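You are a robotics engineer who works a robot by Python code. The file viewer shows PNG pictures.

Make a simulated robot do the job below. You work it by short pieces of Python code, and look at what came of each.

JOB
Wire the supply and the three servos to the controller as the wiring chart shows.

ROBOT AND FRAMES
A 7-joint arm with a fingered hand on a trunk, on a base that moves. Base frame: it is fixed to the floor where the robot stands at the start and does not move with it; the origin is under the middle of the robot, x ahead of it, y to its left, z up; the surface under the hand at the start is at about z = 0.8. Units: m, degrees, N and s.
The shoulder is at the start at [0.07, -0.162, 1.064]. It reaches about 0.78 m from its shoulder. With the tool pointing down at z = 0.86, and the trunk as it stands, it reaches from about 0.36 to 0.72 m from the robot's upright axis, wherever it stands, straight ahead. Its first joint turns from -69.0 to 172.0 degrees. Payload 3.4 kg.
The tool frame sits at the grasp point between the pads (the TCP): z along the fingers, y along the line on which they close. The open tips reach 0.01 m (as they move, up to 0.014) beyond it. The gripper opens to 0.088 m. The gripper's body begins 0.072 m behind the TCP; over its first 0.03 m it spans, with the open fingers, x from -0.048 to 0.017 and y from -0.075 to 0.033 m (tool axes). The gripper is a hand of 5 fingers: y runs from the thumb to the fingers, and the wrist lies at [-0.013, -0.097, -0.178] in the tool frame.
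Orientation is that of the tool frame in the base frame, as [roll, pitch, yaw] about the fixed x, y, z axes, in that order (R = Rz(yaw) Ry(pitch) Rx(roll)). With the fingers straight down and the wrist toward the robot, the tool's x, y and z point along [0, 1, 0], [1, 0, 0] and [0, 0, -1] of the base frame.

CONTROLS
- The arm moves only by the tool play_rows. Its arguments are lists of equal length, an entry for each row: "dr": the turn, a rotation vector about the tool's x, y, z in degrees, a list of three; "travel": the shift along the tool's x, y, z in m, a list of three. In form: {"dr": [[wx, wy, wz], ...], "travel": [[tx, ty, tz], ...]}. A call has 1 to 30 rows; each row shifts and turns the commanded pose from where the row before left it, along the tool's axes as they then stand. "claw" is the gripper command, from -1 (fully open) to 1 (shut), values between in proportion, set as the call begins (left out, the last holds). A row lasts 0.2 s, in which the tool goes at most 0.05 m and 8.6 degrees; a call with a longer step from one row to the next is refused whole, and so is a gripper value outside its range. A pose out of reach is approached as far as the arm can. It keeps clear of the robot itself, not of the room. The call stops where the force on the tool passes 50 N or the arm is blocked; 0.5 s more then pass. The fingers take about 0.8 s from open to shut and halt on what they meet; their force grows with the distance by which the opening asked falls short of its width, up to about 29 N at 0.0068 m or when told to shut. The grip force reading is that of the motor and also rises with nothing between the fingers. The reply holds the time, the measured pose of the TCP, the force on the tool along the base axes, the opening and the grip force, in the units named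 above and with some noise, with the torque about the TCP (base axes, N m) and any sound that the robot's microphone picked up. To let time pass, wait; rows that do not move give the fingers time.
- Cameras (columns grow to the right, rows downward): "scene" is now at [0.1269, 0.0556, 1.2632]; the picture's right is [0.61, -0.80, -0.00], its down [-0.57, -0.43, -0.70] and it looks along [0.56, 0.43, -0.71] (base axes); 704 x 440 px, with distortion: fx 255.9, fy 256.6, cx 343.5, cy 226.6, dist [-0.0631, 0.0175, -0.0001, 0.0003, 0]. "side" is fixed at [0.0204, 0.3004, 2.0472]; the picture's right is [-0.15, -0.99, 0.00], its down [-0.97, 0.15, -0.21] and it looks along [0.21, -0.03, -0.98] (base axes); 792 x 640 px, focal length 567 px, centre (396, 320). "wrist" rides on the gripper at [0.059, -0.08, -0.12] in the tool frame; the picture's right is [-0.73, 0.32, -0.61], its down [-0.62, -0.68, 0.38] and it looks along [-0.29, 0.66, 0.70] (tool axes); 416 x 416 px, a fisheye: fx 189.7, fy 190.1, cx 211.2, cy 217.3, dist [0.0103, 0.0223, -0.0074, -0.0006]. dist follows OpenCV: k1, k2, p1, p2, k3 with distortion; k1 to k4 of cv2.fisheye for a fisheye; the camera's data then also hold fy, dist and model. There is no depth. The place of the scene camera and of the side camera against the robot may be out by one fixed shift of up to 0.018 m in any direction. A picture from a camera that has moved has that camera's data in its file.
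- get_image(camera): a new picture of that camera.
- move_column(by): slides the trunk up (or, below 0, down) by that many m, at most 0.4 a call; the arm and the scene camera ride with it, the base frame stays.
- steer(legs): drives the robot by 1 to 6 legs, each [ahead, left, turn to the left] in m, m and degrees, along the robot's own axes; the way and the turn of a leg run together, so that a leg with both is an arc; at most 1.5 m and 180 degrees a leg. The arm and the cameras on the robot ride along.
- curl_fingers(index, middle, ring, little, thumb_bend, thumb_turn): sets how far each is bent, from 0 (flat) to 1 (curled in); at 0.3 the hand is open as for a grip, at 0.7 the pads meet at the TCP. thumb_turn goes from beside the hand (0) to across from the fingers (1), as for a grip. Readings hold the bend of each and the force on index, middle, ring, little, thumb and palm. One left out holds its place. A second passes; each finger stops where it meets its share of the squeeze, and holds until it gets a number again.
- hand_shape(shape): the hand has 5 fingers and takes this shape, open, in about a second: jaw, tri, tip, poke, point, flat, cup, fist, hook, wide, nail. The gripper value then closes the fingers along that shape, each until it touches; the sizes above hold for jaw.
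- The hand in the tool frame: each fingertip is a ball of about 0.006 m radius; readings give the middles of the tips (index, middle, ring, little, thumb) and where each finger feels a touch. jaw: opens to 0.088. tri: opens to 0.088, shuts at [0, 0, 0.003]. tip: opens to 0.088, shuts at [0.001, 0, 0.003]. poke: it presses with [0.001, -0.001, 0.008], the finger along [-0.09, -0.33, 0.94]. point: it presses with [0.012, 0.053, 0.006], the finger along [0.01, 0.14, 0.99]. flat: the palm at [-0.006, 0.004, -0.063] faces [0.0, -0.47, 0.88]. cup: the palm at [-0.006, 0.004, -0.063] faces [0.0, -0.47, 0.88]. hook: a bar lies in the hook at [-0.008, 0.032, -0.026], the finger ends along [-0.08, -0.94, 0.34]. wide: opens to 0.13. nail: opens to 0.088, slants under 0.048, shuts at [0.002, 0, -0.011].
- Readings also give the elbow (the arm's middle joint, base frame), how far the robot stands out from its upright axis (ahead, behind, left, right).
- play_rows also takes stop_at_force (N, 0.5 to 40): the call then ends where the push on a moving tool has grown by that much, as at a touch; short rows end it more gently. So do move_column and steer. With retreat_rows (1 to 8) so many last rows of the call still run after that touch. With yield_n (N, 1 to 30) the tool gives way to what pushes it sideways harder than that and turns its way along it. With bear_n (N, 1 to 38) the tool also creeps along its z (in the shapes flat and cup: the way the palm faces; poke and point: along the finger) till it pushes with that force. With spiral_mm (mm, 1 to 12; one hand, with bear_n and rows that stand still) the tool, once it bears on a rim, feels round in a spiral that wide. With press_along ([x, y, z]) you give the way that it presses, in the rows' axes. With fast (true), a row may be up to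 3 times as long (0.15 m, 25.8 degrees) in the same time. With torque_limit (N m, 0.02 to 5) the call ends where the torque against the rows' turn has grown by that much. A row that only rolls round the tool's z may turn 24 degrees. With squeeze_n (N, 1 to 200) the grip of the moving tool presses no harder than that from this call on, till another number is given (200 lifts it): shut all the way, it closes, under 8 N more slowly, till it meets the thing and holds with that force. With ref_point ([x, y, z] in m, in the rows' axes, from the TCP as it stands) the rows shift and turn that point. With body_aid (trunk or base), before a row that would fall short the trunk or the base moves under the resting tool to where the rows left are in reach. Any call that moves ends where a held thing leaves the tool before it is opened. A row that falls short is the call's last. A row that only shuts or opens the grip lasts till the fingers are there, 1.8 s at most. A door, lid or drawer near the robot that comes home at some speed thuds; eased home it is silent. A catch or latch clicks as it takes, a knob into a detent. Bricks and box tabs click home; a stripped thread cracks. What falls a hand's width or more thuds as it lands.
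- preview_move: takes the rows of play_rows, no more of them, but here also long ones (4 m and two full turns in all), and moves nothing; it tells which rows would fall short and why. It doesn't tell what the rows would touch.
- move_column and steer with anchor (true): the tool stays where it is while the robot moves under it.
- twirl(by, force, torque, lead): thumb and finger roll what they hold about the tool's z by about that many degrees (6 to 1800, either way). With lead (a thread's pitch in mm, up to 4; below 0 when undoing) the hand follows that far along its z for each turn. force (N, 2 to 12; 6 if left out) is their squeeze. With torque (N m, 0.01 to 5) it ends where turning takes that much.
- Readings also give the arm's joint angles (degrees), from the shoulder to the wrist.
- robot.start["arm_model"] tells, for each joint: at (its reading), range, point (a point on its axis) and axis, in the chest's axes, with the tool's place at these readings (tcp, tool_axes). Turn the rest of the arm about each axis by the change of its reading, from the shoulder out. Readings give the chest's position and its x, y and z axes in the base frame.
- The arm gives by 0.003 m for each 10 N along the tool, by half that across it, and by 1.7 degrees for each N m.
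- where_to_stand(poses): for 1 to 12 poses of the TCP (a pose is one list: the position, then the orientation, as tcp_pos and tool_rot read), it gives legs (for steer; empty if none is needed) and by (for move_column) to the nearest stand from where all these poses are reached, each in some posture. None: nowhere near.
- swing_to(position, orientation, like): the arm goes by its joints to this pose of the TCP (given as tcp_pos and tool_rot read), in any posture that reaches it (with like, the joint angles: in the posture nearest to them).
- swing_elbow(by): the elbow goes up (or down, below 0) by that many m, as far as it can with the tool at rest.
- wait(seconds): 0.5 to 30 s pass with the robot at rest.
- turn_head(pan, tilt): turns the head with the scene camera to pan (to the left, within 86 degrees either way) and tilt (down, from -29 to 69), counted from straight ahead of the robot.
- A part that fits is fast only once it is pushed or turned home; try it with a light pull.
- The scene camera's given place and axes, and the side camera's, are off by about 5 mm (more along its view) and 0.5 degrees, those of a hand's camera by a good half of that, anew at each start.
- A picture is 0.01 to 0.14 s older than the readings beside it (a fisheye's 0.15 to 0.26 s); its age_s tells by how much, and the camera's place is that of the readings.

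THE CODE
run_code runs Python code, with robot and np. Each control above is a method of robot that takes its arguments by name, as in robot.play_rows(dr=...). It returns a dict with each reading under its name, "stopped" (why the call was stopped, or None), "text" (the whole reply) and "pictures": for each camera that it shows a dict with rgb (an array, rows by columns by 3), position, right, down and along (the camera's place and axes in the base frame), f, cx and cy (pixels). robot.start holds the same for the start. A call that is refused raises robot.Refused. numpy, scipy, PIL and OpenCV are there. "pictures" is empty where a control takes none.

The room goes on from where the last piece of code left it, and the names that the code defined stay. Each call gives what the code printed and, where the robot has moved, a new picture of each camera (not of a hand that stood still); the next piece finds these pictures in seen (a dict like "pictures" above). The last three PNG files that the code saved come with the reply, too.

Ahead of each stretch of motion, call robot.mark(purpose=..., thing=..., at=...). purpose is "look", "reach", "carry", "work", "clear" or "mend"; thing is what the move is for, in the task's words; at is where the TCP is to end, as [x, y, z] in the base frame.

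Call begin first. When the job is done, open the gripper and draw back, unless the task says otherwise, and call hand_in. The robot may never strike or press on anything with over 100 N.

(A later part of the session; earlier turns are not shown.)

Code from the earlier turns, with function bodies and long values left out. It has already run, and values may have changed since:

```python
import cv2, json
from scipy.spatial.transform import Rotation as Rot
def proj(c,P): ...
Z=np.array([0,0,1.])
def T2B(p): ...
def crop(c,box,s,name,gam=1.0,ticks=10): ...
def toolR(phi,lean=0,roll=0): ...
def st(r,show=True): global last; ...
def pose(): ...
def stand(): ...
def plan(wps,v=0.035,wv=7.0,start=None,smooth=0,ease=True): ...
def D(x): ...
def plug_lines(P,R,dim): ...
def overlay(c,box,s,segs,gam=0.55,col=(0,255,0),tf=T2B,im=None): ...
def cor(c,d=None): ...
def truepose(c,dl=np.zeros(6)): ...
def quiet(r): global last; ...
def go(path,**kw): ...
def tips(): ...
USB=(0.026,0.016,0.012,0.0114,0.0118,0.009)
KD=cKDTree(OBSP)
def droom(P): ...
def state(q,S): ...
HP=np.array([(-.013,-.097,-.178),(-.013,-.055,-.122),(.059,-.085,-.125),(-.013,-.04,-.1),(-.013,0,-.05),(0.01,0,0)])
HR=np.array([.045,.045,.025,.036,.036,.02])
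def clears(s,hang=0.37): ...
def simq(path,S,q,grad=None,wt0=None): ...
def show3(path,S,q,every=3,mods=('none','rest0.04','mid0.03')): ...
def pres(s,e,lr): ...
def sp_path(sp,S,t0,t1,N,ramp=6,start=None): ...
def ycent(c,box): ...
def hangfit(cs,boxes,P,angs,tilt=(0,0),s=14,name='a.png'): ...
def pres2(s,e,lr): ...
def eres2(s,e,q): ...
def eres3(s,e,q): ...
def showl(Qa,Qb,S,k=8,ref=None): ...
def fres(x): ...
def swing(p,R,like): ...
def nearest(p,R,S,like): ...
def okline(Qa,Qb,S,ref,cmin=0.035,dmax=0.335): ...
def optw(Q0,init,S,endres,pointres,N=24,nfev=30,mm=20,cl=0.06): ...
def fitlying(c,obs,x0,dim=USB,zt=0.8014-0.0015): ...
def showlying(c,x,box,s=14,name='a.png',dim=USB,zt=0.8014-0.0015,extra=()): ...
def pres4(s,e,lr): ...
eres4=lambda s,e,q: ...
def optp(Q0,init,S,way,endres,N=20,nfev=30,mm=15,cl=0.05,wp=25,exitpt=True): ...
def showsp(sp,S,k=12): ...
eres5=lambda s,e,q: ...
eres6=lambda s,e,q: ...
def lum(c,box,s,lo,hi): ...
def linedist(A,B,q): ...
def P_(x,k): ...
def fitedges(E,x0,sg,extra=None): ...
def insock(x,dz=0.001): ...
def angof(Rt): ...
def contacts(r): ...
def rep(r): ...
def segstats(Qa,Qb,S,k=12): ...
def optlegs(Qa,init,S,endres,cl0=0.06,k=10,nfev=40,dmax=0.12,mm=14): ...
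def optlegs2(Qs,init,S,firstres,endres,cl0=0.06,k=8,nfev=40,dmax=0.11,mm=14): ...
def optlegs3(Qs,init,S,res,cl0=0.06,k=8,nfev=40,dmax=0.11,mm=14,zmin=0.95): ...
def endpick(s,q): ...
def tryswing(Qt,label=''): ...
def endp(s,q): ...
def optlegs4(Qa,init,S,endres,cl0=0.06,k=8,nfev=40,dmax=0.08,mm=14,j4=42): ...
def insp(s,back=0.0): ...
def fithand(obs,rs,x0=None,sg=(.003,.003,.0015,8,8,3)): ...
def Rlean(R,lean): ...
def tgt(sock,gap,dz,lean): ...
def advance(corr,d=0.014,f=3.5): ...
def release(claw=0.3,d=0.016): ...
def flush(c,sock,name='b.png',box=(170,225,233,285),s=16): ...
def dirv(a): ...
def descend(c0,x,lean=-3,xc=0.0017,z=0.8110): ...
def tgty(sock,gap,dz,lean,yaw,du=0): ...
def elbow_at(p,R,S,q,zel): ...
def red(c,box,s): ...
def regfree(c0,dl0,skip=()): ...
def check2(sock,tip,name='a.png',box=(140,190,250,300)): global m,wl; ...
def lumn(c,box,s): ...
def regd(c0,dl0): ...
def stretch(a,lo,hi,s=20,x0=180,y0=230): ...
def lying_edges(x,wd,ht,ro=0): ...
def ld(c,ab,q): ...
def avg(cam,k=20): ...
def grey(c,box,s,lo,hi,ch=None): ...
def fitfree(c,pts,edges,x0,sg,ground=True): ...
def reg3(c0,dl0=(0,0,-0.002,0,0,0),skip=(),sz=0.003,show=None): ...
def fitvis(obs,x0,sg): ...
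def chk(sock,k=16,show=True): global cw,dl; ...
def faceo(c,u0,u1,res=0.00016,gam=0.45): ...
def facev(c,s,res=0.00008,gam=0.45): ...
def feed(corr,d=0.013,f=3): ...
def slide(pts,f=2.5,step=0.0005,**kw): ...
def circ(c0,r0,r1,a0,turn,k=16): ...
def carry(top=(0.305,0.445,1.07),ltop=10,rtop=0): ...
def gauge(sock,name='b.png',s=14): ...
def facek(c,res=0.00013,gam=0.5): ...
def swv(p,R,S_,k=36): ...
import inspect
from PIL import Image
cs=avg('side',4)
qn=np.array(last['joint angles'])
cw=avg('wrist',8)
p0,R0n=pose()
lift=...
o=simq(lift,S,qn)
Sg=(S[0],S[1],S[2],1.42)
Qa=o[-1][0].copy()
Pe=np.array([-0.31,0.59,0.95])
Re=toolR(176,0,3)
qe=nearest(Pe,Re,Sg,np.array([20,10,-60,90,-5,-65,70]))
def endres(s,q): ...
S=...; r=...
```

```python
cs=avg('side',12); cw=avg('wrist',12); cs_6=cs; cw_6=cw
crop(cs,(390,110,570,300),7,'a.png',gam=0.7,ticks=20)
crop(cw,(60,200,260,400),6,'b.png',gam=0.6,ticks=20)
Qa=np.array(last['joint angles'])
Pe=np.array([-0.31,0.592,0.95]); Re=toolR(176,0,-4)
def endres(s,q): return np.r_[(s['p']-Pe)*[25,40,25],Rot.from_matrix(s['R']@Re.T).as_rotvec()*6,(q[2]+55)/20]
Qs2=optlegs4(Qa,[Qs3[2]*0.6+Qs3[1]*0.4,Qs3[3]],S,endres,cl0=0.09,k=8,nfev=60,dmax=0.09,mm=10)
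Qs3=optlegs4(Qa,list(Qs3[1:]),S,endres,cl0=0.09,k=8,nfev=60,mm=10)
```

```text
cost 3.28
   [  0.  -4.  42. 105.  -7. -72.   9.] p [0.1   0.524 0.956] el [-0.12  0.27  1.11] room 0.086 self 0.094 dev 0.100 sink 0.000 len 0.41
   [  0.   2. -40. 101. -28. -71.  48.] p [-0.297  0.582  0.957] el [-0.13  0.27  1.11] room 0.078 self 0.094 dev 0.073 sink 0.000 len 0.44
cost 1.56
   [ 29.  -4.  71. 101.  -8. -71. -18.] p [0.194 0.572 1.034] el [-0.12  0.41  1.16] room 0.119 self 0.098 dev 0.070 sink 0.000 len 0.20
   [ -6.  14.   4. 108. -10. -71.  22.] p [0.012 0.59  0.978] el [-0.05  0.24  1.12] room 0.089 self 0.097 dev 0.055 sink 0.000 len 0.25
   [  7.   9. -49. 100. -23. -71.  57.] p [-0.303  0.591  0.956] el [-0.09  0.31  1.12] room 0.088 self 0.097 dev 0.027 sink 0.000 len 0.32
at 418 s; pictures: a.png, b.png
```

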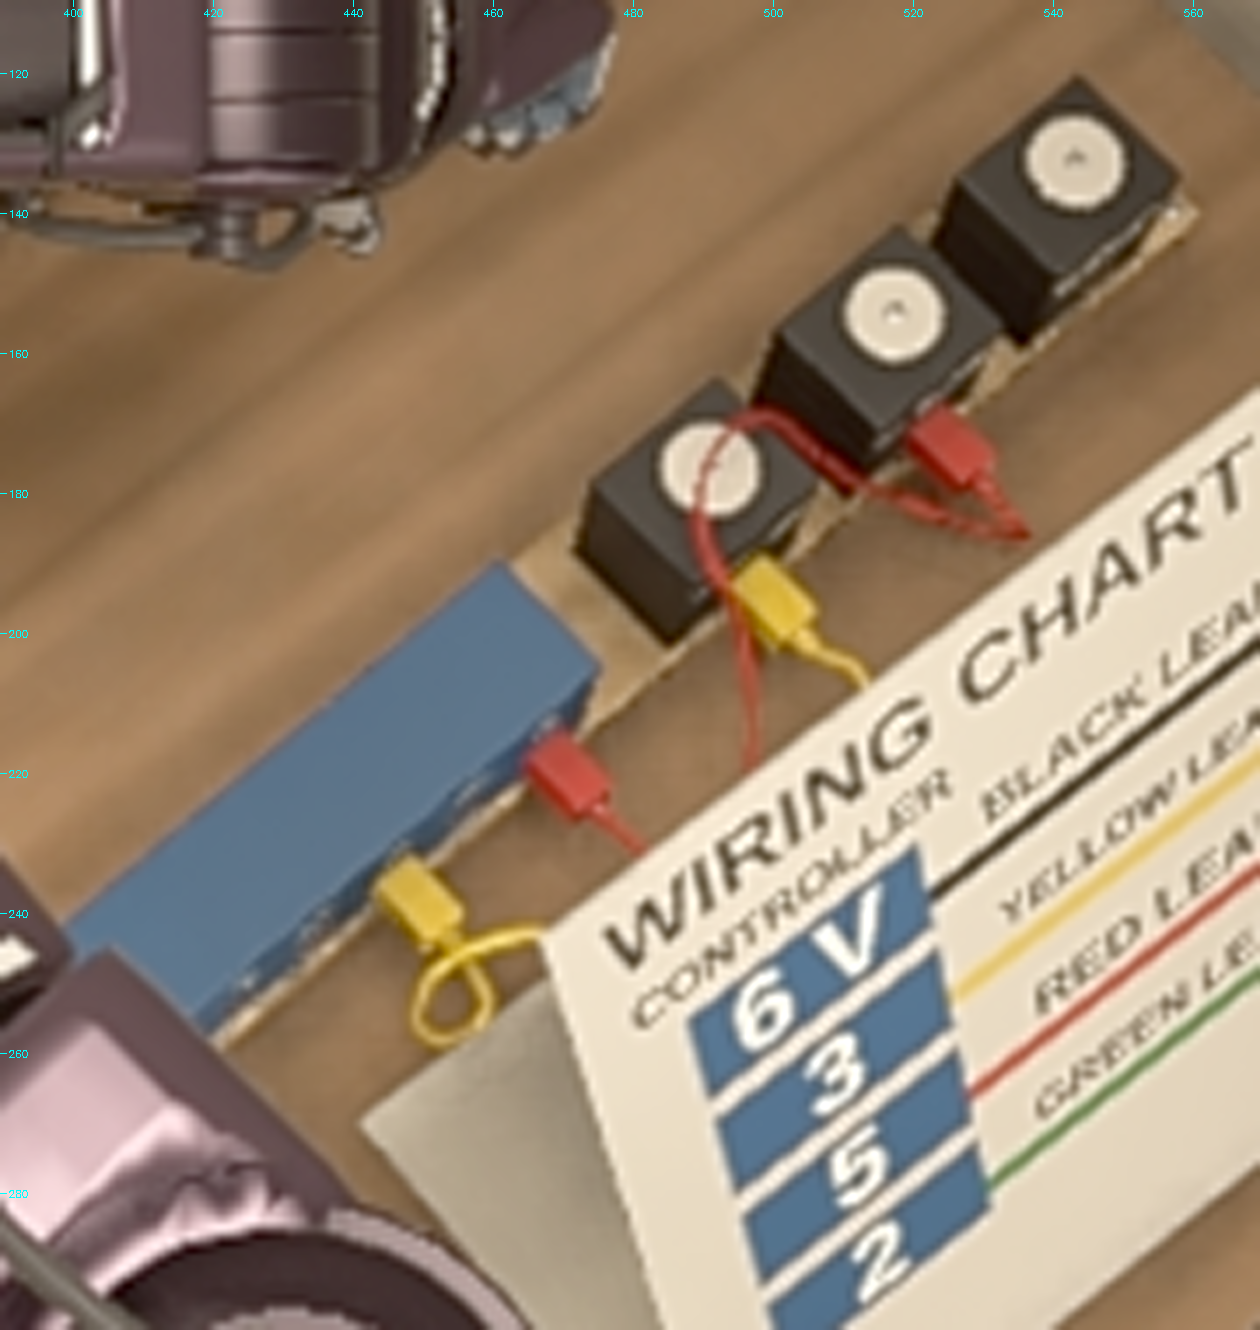

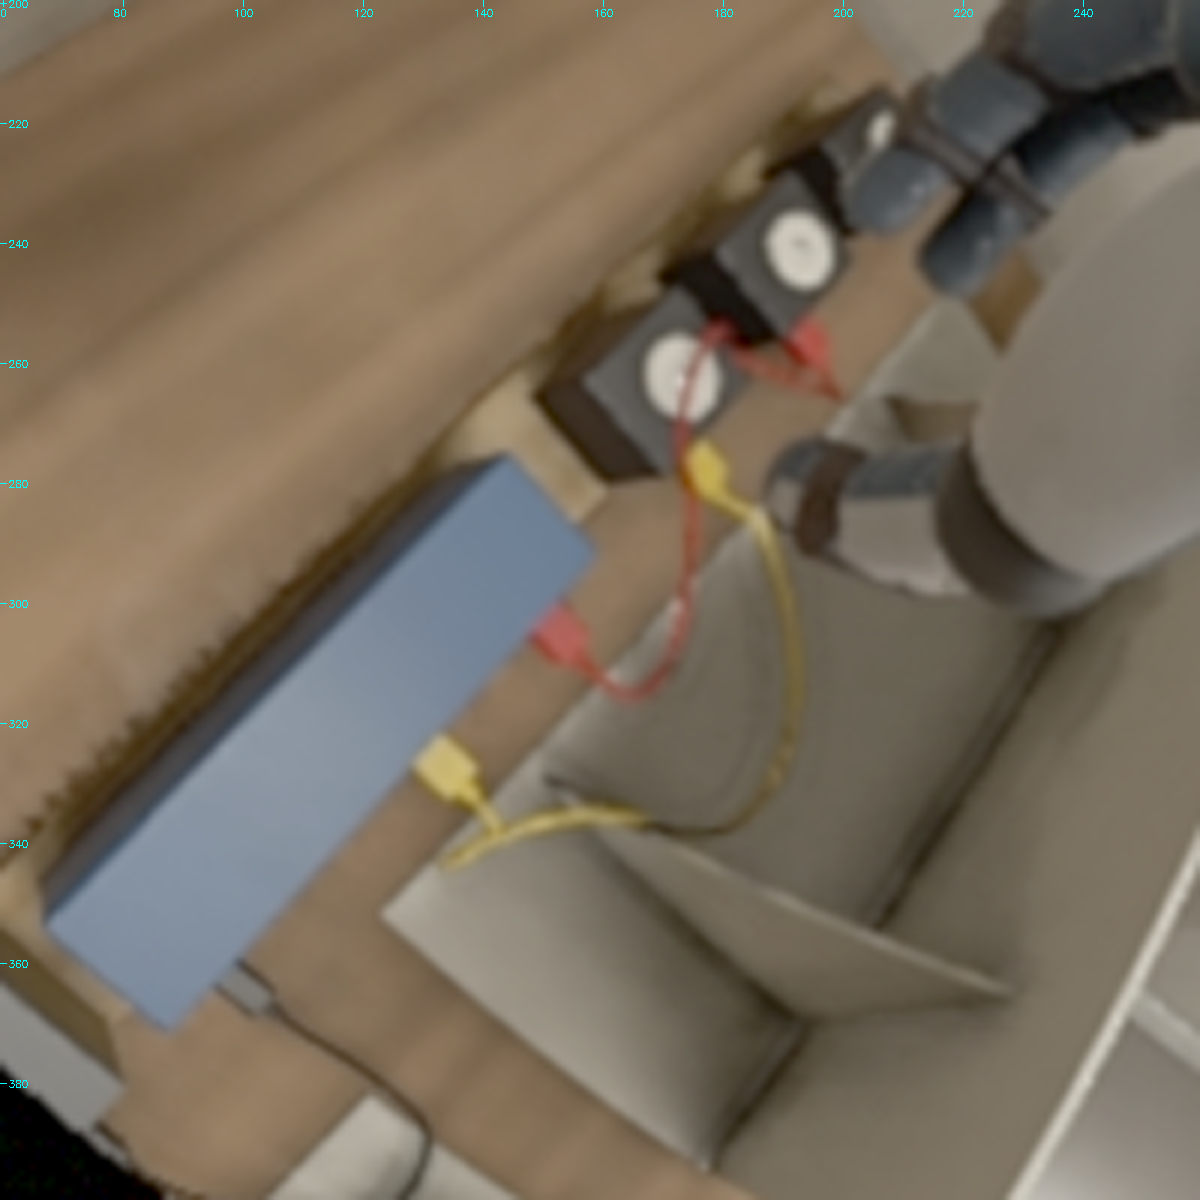

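```python
robot.mark(purpose='reach',thing='green lead',at=T2B(np.array([-0.356,0.598,0.812])).tolist())
ok=tryswing(Qs2[1],'2-leg a')
if ok:
    dq=np.abs(np.array(last['joint angles'])-Qs2[1]).max(); print('dq',dq)
    if dq<15 and not last['stopped']: ok=tryswing(Qs3[3],'2-leg b')
else:
    for i in (1,2,3):
        if not tryswing(Qs3[i],'3-leg %d'%i): break
        dq=np.abs(np.array(last['joint angles'])-Qs3[i]).max(); print('dq',dq)
        if dq>15 or last['stopped']: break
```

```text
2-leg a [  0.  -4.  42. 105.  -7. -72.   9.] [0.1   0.524 0.956] room 0.086 dev 0.100 sink 0.000
t 421.9 stop None p [0.1002 0.5237 0.956 ] phi 129.5 zdir [-0.097 -0.066 -0.993] F [-0.5 -1.1  0.1] w 0.032 gf 0.1
   q [-5.8, 4.7, 31.9, 105.8, -3.1, -74.4, 21.0] el [-0.086  0.24   1.112] stand [-0.284  0.177 90.046  1.421]
dq 12.314859886537219
2-leg b [  7.   9. -49. 100. -23. -71.  57.] [-0.303  0.591  0.956] room 0.075 dev 0.068 sink 0.000
t 425.1 stop None p [-0.3022  0.5908  0.956 ] phi 177.0 zdir [-0.014  0.097 -0.995] F [ 0.6  0.1 -0.5] w 0.032 gf 0.1
   q [6.0, 8.1, -47.1, 99.8, -23.4, -70.9, 55.2] el [-0.102  0.299  1.116] stand [-0.285  0.176 90.046  1.421]
at 425 s; pictures: scene, wrist, side
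```

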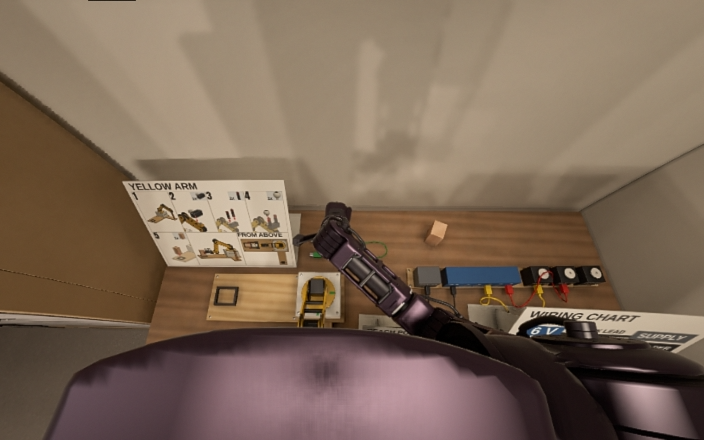

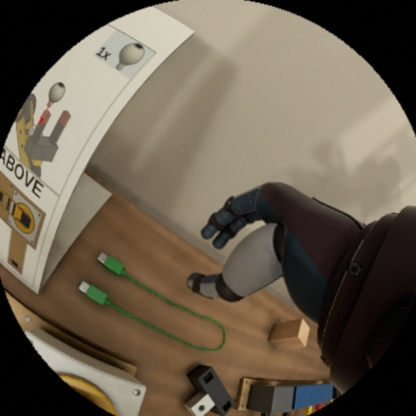

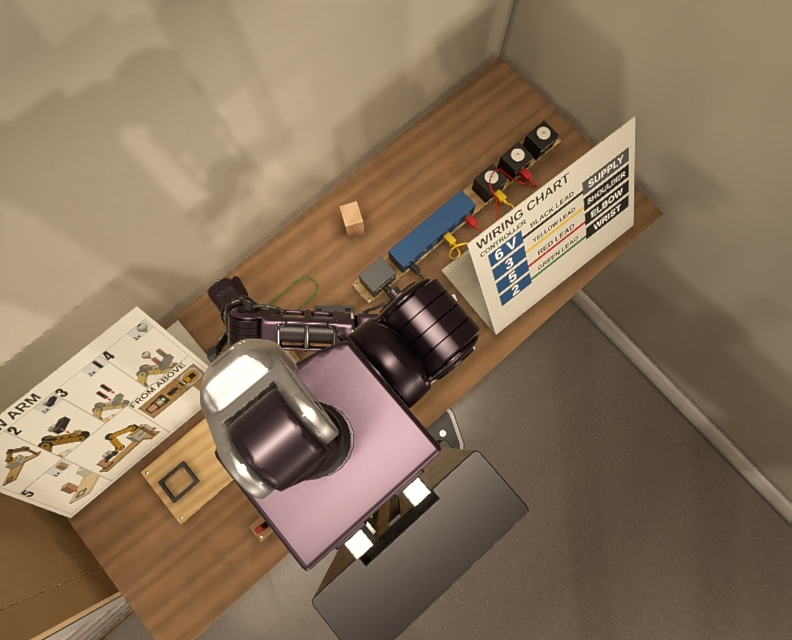

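```python
S=stand(); cw=avg('wrist',12); cw_g=cw
crop(cw,(65,240,145,320),14,'a.png',gam=0.6,ticks=5)
c_=cor(cw)
Pk=KD.data; sel=Pk[(Pk[:,0]<-0.25)&(Pk[:,0]>-0.6)&(Pk[:,2]>0.805)&(Pk[:,1]>0.35)]
q_=proj(c_,T2B(sel[::3])); im=cv2.resize(cw['rgb'],None,fx=3,fy=3,interpolation=cv2.INTER_CUBIC)
for x,y in q_:
    if 0<=x<416 and 0<=y<416: cv2.circle(im,(int(x*3+1),int(y*3+1)),1,(255,0,0),-1)
Image.fromarray(im).save('b.png')
print(np.c_[HP,HR].round(3))
card=Pk[(Pk[:,0]<-0.41)&(Pk[:,1]>0.49)&(Pk[:,2]>0.85)]; 
for z in (0.86,0.9,0.94,0.98,1.02,1.06):
    s_=card[abs(card[:,2]-z)<0.01]
    if len(s_): s_=s_[s_[:,0]>s_[:,0].max()-0.004]; print(z,s_.min(0).round(3),s_.max(0).round(3))
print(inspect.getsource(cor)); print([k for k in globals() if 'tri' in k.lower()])
```

```text
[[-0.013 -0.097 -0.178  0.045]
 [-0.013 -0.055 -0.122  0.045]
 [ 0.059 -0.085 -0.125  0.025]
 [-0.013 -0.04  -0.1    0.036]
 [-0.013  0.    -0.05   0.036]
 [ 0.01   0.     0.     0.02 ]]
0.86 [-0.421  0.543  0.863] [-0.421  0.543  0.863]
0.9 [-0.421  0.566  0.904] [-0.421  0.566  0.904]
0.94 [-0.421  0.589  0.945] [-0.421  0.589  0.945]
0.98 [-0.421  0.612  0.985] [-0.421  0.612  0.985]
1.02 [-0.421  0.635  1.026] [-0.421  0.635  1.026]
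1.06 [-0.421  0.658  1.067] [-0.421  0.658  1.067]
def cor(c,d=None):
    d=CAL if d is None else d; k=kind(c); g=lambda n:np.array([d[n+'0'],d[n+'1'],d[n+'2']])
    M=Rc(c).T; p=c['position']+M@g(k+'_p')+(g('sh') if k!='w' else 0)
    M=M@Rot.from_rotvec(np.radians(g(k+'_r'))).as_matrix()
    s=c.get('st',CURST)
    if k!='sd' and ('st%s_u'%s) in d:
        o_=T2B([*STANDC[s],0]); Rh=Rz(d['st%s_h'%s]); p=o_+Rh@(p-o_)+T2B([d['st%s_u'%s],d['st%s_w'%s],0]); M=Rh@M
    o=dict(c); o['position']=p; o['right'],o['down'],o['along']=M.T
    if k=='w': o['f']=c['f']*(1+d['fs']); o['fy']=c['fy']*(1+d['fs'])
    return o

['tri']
at 425 s; pictures: a.png, b.png
```

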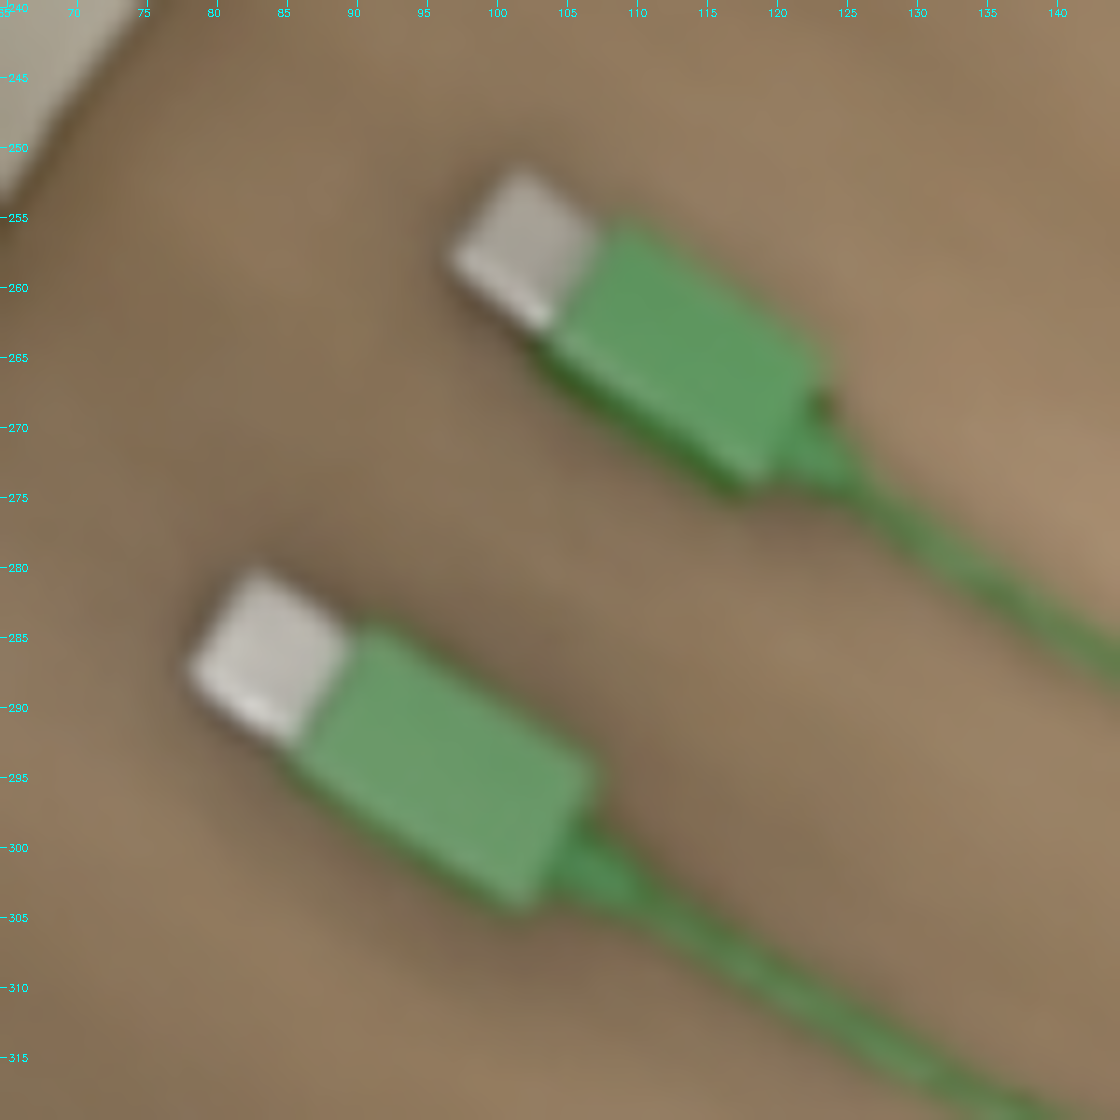

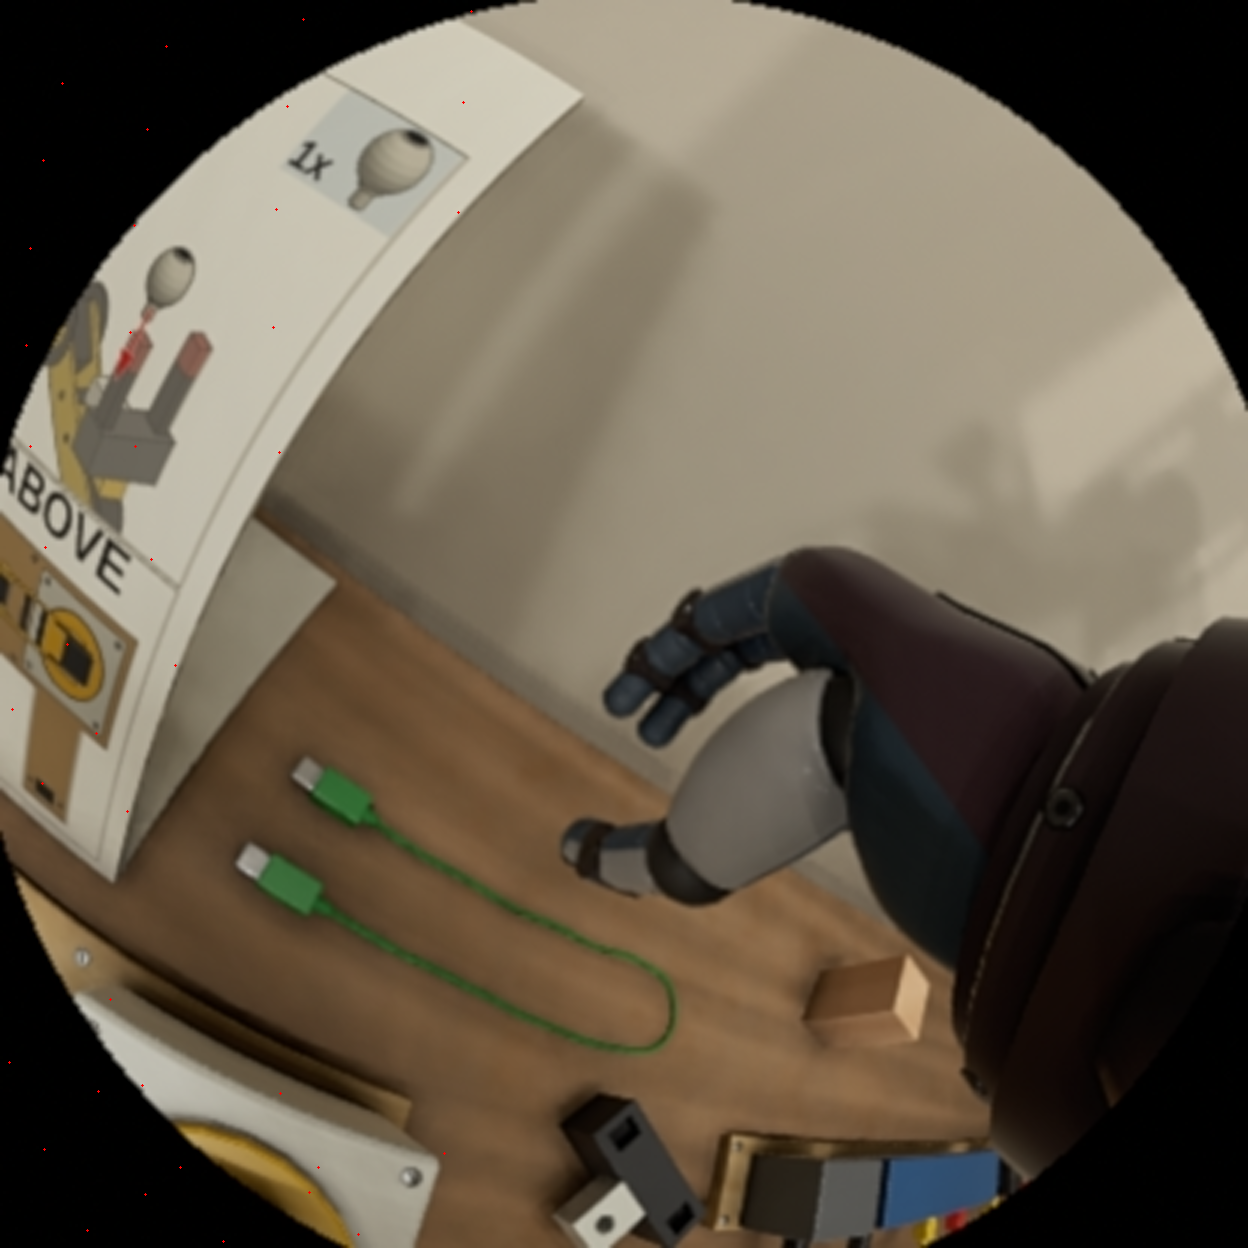

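```python
obs=[(('b',1,1,1),(104.0,264.0)),(('b',1,-1,1),(109.3,254.7)),(('b',-1,-1,1),(123.6,264.8)),(('b',-1,1,1),(118.6,274.6)),(('t',1,-1,1),(101.8,251.0)),(('t',1,1,1),(96.6,257.3))]
xg=fitlying(c_,obs,[-0.358,0.598,179],zt=0.8014)
obs2=[(('b',1,1,1),(85.3,293.2)),(('b',1,-1,1),(91.2,283.4)),(('b',-1,-1,1),(107.8,293.8)),(('b',-1,1,1),(102.0,304.8)),(('t',1,-1,1),(82.8,279.7)),(('t',1,1,1),(77.8,287.2))]
xg2=fitlying(c_,obs2,[-0.358,0.549,179],zt=0.8014)
xf,Rf=fitfree(c_,obs,[],np.array([xg[0],xg[1],0.8074,xg[2],0,0]),np.array([.01,.01,.003,10,5,5]))
Image.fromarray(overlay(c_,(85,240,135,285),20,plug_lines(xf[:3],Rf,USB),gam=0.6)).save('a.png')
qn=np.array(last['joint angles'])
Rg=toolR(xf[3],-2,5); Pg=np.array([xf[0],xf[1],0.812])-Rg[:,0]*0.0018
pre=plan([(Pg+np.array([0.012,-0.002,0.075]),toolR(xf[3],-2,3)),(Pg+Z*0.036,Rg)],v=0.028,smooth=8)
full=pre+plan([(Pg,Rg)],start=pre[-1],v=0.01)[1:]
show3(full,S,qn,every=2)
```

```text
plug [ -0.3545   0.5963 177.9429] res [-1.  -0.5 -0.2 -0.3  0.9  0.5  0.4  0.  -0.3 -0.   0.2  0.3]
plug [ -0.3554   0.549  178.763 ] res [-0.6  0.3 -0.2 -0.4  0.4  0.4  0.5  0.  -0.2 -0.3  0.1 -0.1]
[-0.3546  0.5962  0.8076] [178.3   1.4   0. ] +- [0.5 0.8 1.2 1.6 3.8 4.2] cost 3.8 [-1.6 -0.8 -0.3 -0.5  1.5  0.9  0.7  0.1 -0.6 -0.1  0.4  0.4 -0.2]
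none min room 0.029 self 0.076 lead 0.112 0.107 at [10 10  0  0] margin 12 at 0 err 0.000 end [ 17.  -7. -48.  48. -22. -44.  65.] [-0.18  0.35  1.14]
rest0.04 min room 0.029 self 0.081 lead 0.112 0.107 at [10 10  0  0] margin 11 at 0 err 0.000 end [ 22.  -3. -64.  48. -14. -47.  76.] [-0.17  0.37  1.14]
     0 [-0.31  0.59  0.95] [  8.   8. -49.  97. -21. -70.  57.] [-0.1   0.31  1.12] [0.083 0.103 0.112 0.107]
     2 [-0.33  0.59  0.9 ] [ 12.   5. -52.  84. -17. -66.  61.] [-0.12  0.33  1.12] [0.064 0.096 0.114 0.108]
     4 [-0.35  0.6   0.86] [ 17.   1. -56.  67. -14. -58.  65.] [-0.14  0.35  1.13] [0.05  0.088 1.    1.   ]
     6 [-0.35  0.6   0.84] [ 19.  -0. -59.  61. -13. -55.  68.] [-0.15  0.36  1.13] [0.045 0.085 1.    1.   ]
     8 [-0.35  0.6   0.83] [ 21.  -2. -62.  54. -13. -50.  72.] [-0.16  0.37  1.14] [0.04  0.083 1.    1.   ]
     10 [-0.35  0.6   0.81] [ 22.  -3. -64.  48. -14. -47.  76.] [-0.17  0.37  1.14] [0.029 0.081 1.    1.   ]
mid0.03 min room 0.029 self 0.073 lead 0.112 0.107 at [10 10  0  0] margin 12 at 0 err 0.000 end [ 15.  -9. -41.  48. -26. -43.  61.] [-0.19  0.34  1.13]
at 425 s; pictures: a.png
```

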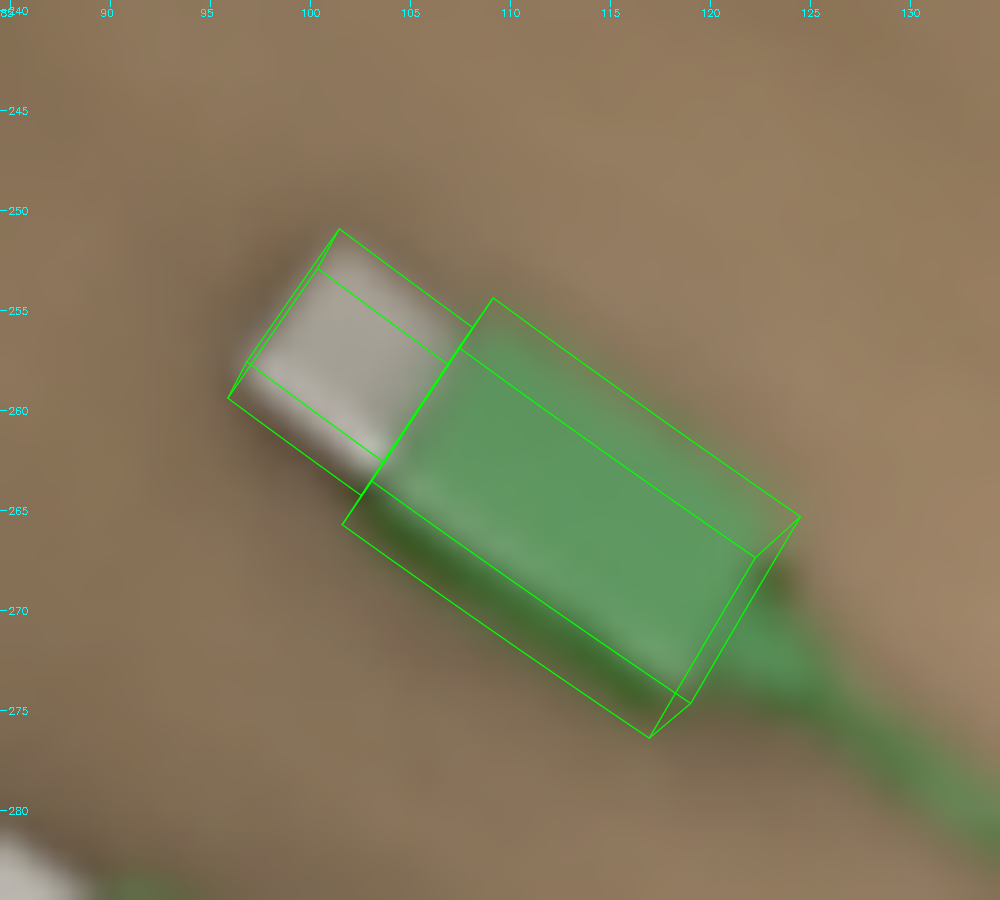

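```python
robot.mark(purpose='reach',thing='green lead plug',at=T2B(Pg).tolist())
r=go(pre,claw=0.45,squeeze_n=12)
S=stand(); cw=avg('wrist',12); c_=cor(cw)
b=proj(c_,T2B(xf[:3])[None])[0].astype(int); bx=(b[0]-30,b[1]-30,b[0]+30,b[1]+30)
Image.fromarray(np.hstack([crop(cw,bx,16,None,gam=0.6,ticks=5),overlay(c_,bx,16,plug_lines(xf[:3],Rf,USB),gam=0.6)])).save('a.png')
print(np.round(clears(state(np.array(last['joint angles']),S))[:2],3)); tips()
```

```text
t 426.9 stop  p [-0.3539  0.597   0.8472] phi 178.1 zdir [-0.033 -0.091 -0.995] F [ 0.7 -0.3  0.7] w 0.0222 gf 0.1
   q [15.9, -2.8, -51.5, 62.1, -16.9, -55.1, 62.4] el [-0.161  0.349  1.13 ] stand [-0.286  0.176 90.046  1.421]
[0.047 0.082]
   tips [0.0075, 0.0181, 0.0038] [-0.0003, -0.0187, 0.0032] touch None [0.1, 0.0, 0.0, 0.0, 0.0, 0.0]
at 427 s; pictures: scene, wrist, side, a.png
```

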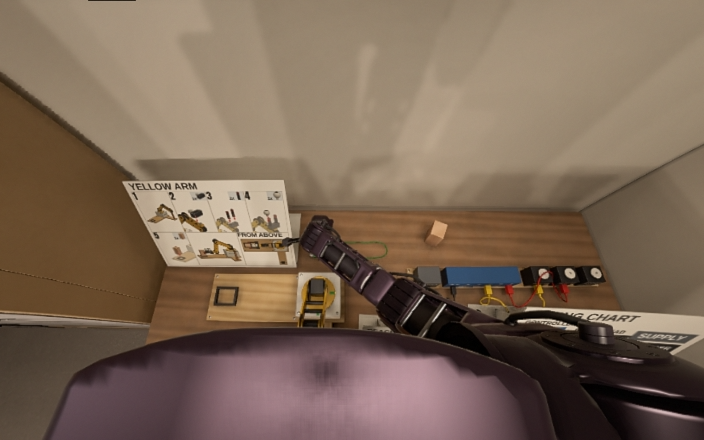

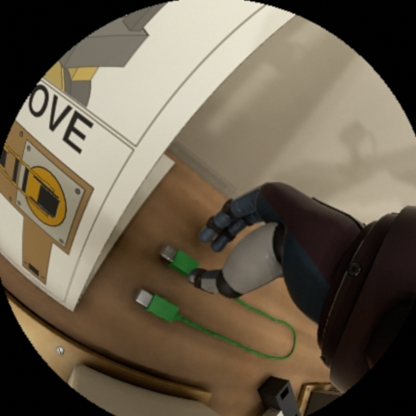

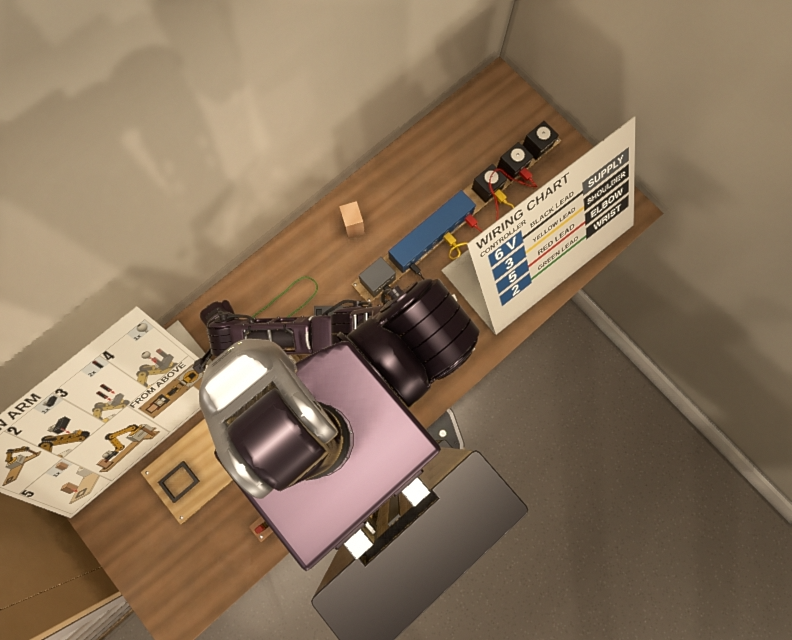

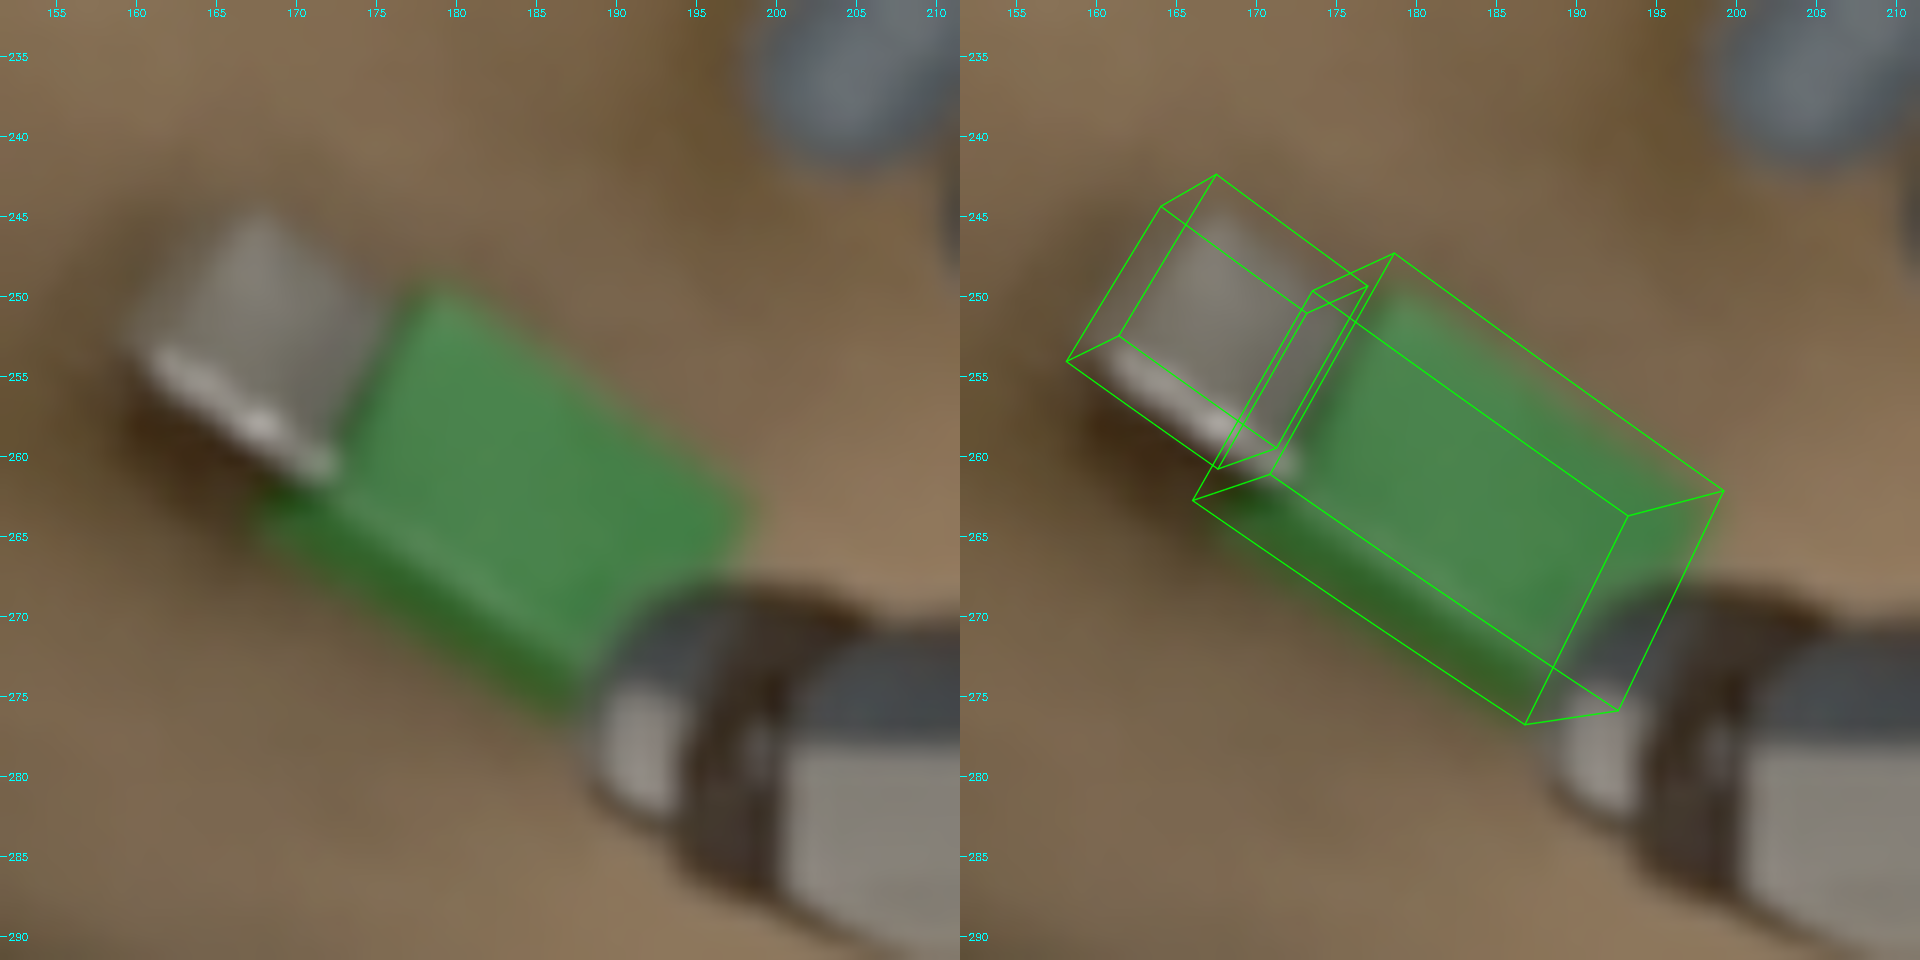

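```python
obs=[(('b',1,1,1),(171.7,262.6)),(('b',1,-1,1),(178.8,248.4)),(('b',-1,-1,1),(199.5,262.8)),(('b',1,1,-1),(166.8,264.3)),(('t',1,-1,1),(167.8,244.0)),(('t',1,1,1),(161.6,253.6))]
edges=[(('b',1,1,-1),('b',-1,1,-1),(185,276.8)),(('b',1,1,1),('b',-1,1,1),(187,273.0))]
xf,Rf=fitfree(c_,obs,edges,np.array([xg[0],xg[1],0.8074,xg[2],0,0]),np.array([.01,.01,.003,10,2,2]))
Image.fromarray(overlay(c_,bx,16,plug_lines(xf[:3],Rf,USB),gam=0.6)).save('a.png')
pt,Rt=truepose(cw,np.zeros(6)); print(pt.round(4),pose()[0].round(4))
for ro in (0,2,3,5):
    Rg=toolR(xf[3],-2,ro); Pg=np.array([xf[0],xf[1],0.812])-Rg[:,0]*0.0018
    q_=nearest(Pg,Rg,S,np.array(last['joint angles'])); s_=state(q_,S); H=s_['p']+HP@s_['R'].T
    print(ro,q_.round(),np.round(clears(s_)[:2],3),(droom(H)-HR).round(3))
```

```text
[-0.3535  0.5954  0.8076] [178.5   0.5   0.8] +- [0.4 0.4 0.8 0.9 1.6 1.5] cost 1.3 [-0.7 -0.3  0.2  0.3  0.4  0.7 -0.5 -0.1 -0.2 -0.3  0.2  0.5  0.6  0.3 -0.1]
[-0.3529  0.5973  0.8481] [-0.3539  0.597   0.8472]
0 [ 16.  -5. -54.  49. -28. -43.  75.] [0.013 0.079] [0.015 0.027 0.03  0.046 0.06  0.073]
2 [ 17.  -5. -53.  49. -25. -44.  72.] [0.019 0.078] [0.021 0.031 0.033 0.05  0.061 0.073]
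3 [ 17.  -5. -53.  49. -23. -44.  70.] [0.022 0.078] [0.025 0.034 0.035 0.05  0.061 0.073]
5 [ 17.  -6. -51.  49. -21. -45.  67.] [0.029 0.077] [0.031 0.038 0.035 0.05  0.062 0.073]
at 427 s; pictures: a.png
```

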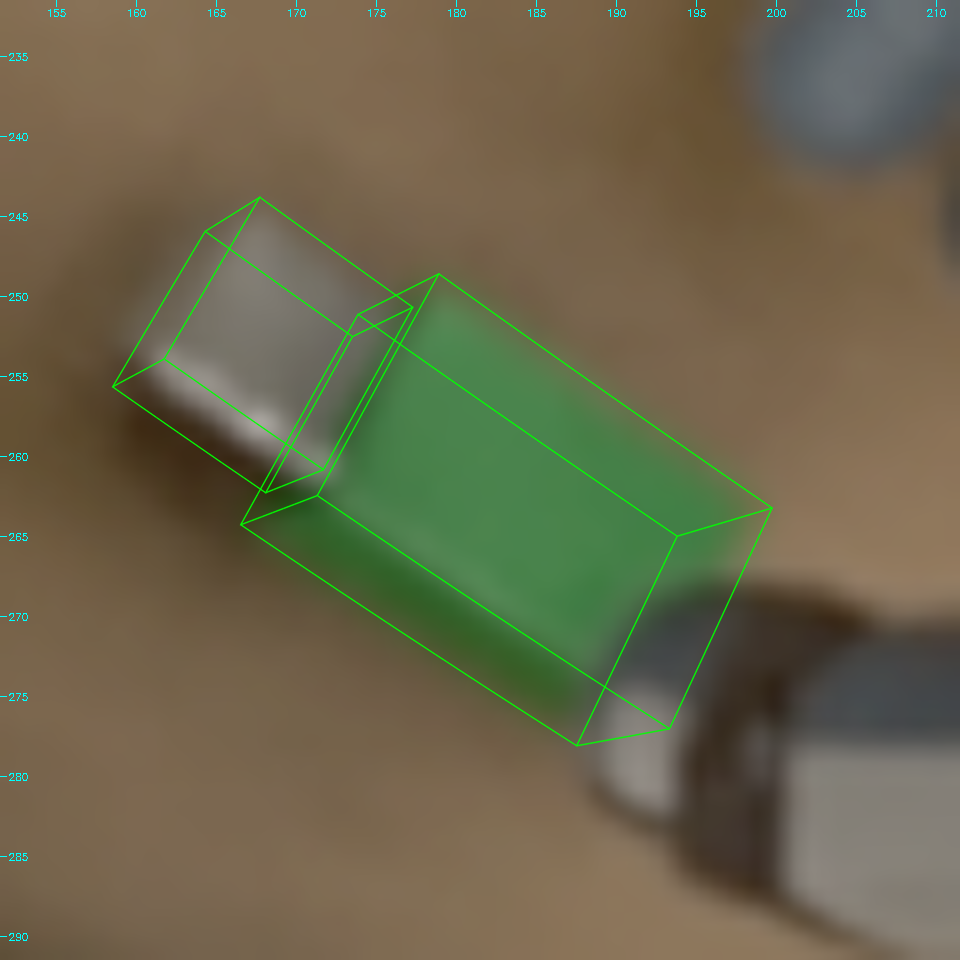

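```python
Rg=toolR(xf[3],-2,3); Pg=np.array([xf[0],xf[1],0.8122])-Rg[:,0]*0.0018
robot.mark(purpose='reach',thing='green lead plug',at=T2B(Pg).tolist())
r=go(plan([(Pg+Z*0.012,Rg),(Pg,Rg)],start=(pt,Rt),v=0.008),stop_at_force=4)
cw=avg('wrist',12); c_=cor(cw); pt,Rt=truepose(cw); print(pt.round(4),'plug in tool',(Rt.T@(xf[:3]-pt)).round(4)); tips()
b=proj(c_,T2B(xf[:3])[None])[0].astype(int); bx=(b[0]-32,b[1]-32,b[0]+28,b[1]+28)
Image.fromarray(np.hstack([crop(cw,bx,16,None,gam=0.55,ticks=5),overlay(c_,bx,16,plug_lines(xf[:3],Rf,USB),gam=0.55)])).save('a.png')
```

```text
t 428.9 stop  p [-0.3537  0.5955  0.8131] phi 178.6 zdir [-0.04  -0.055 -0.998] F [0.4 0.1 0.5] w 0.0228 gf 0.0
   q [20.7, -2.9, -63.4, 49.3, -17.4, -46.3, 77.1] el [-0.163  0.365  1.14 ] stand [-0.285  0.178 90.046  1.422]
[-0.3519  0.5944  0.8119] plug in tool [0.0015 0.0012 0.0044]
   tips [0.0075, 0.0181, 0.0038] [-0.0003, -0.0187, 0.0032] touch None [0.0, 0.1, 0.0, 0.1, 0.1, 0.1]
at 429 s; pictures: scene, wrist, side, a.png
```

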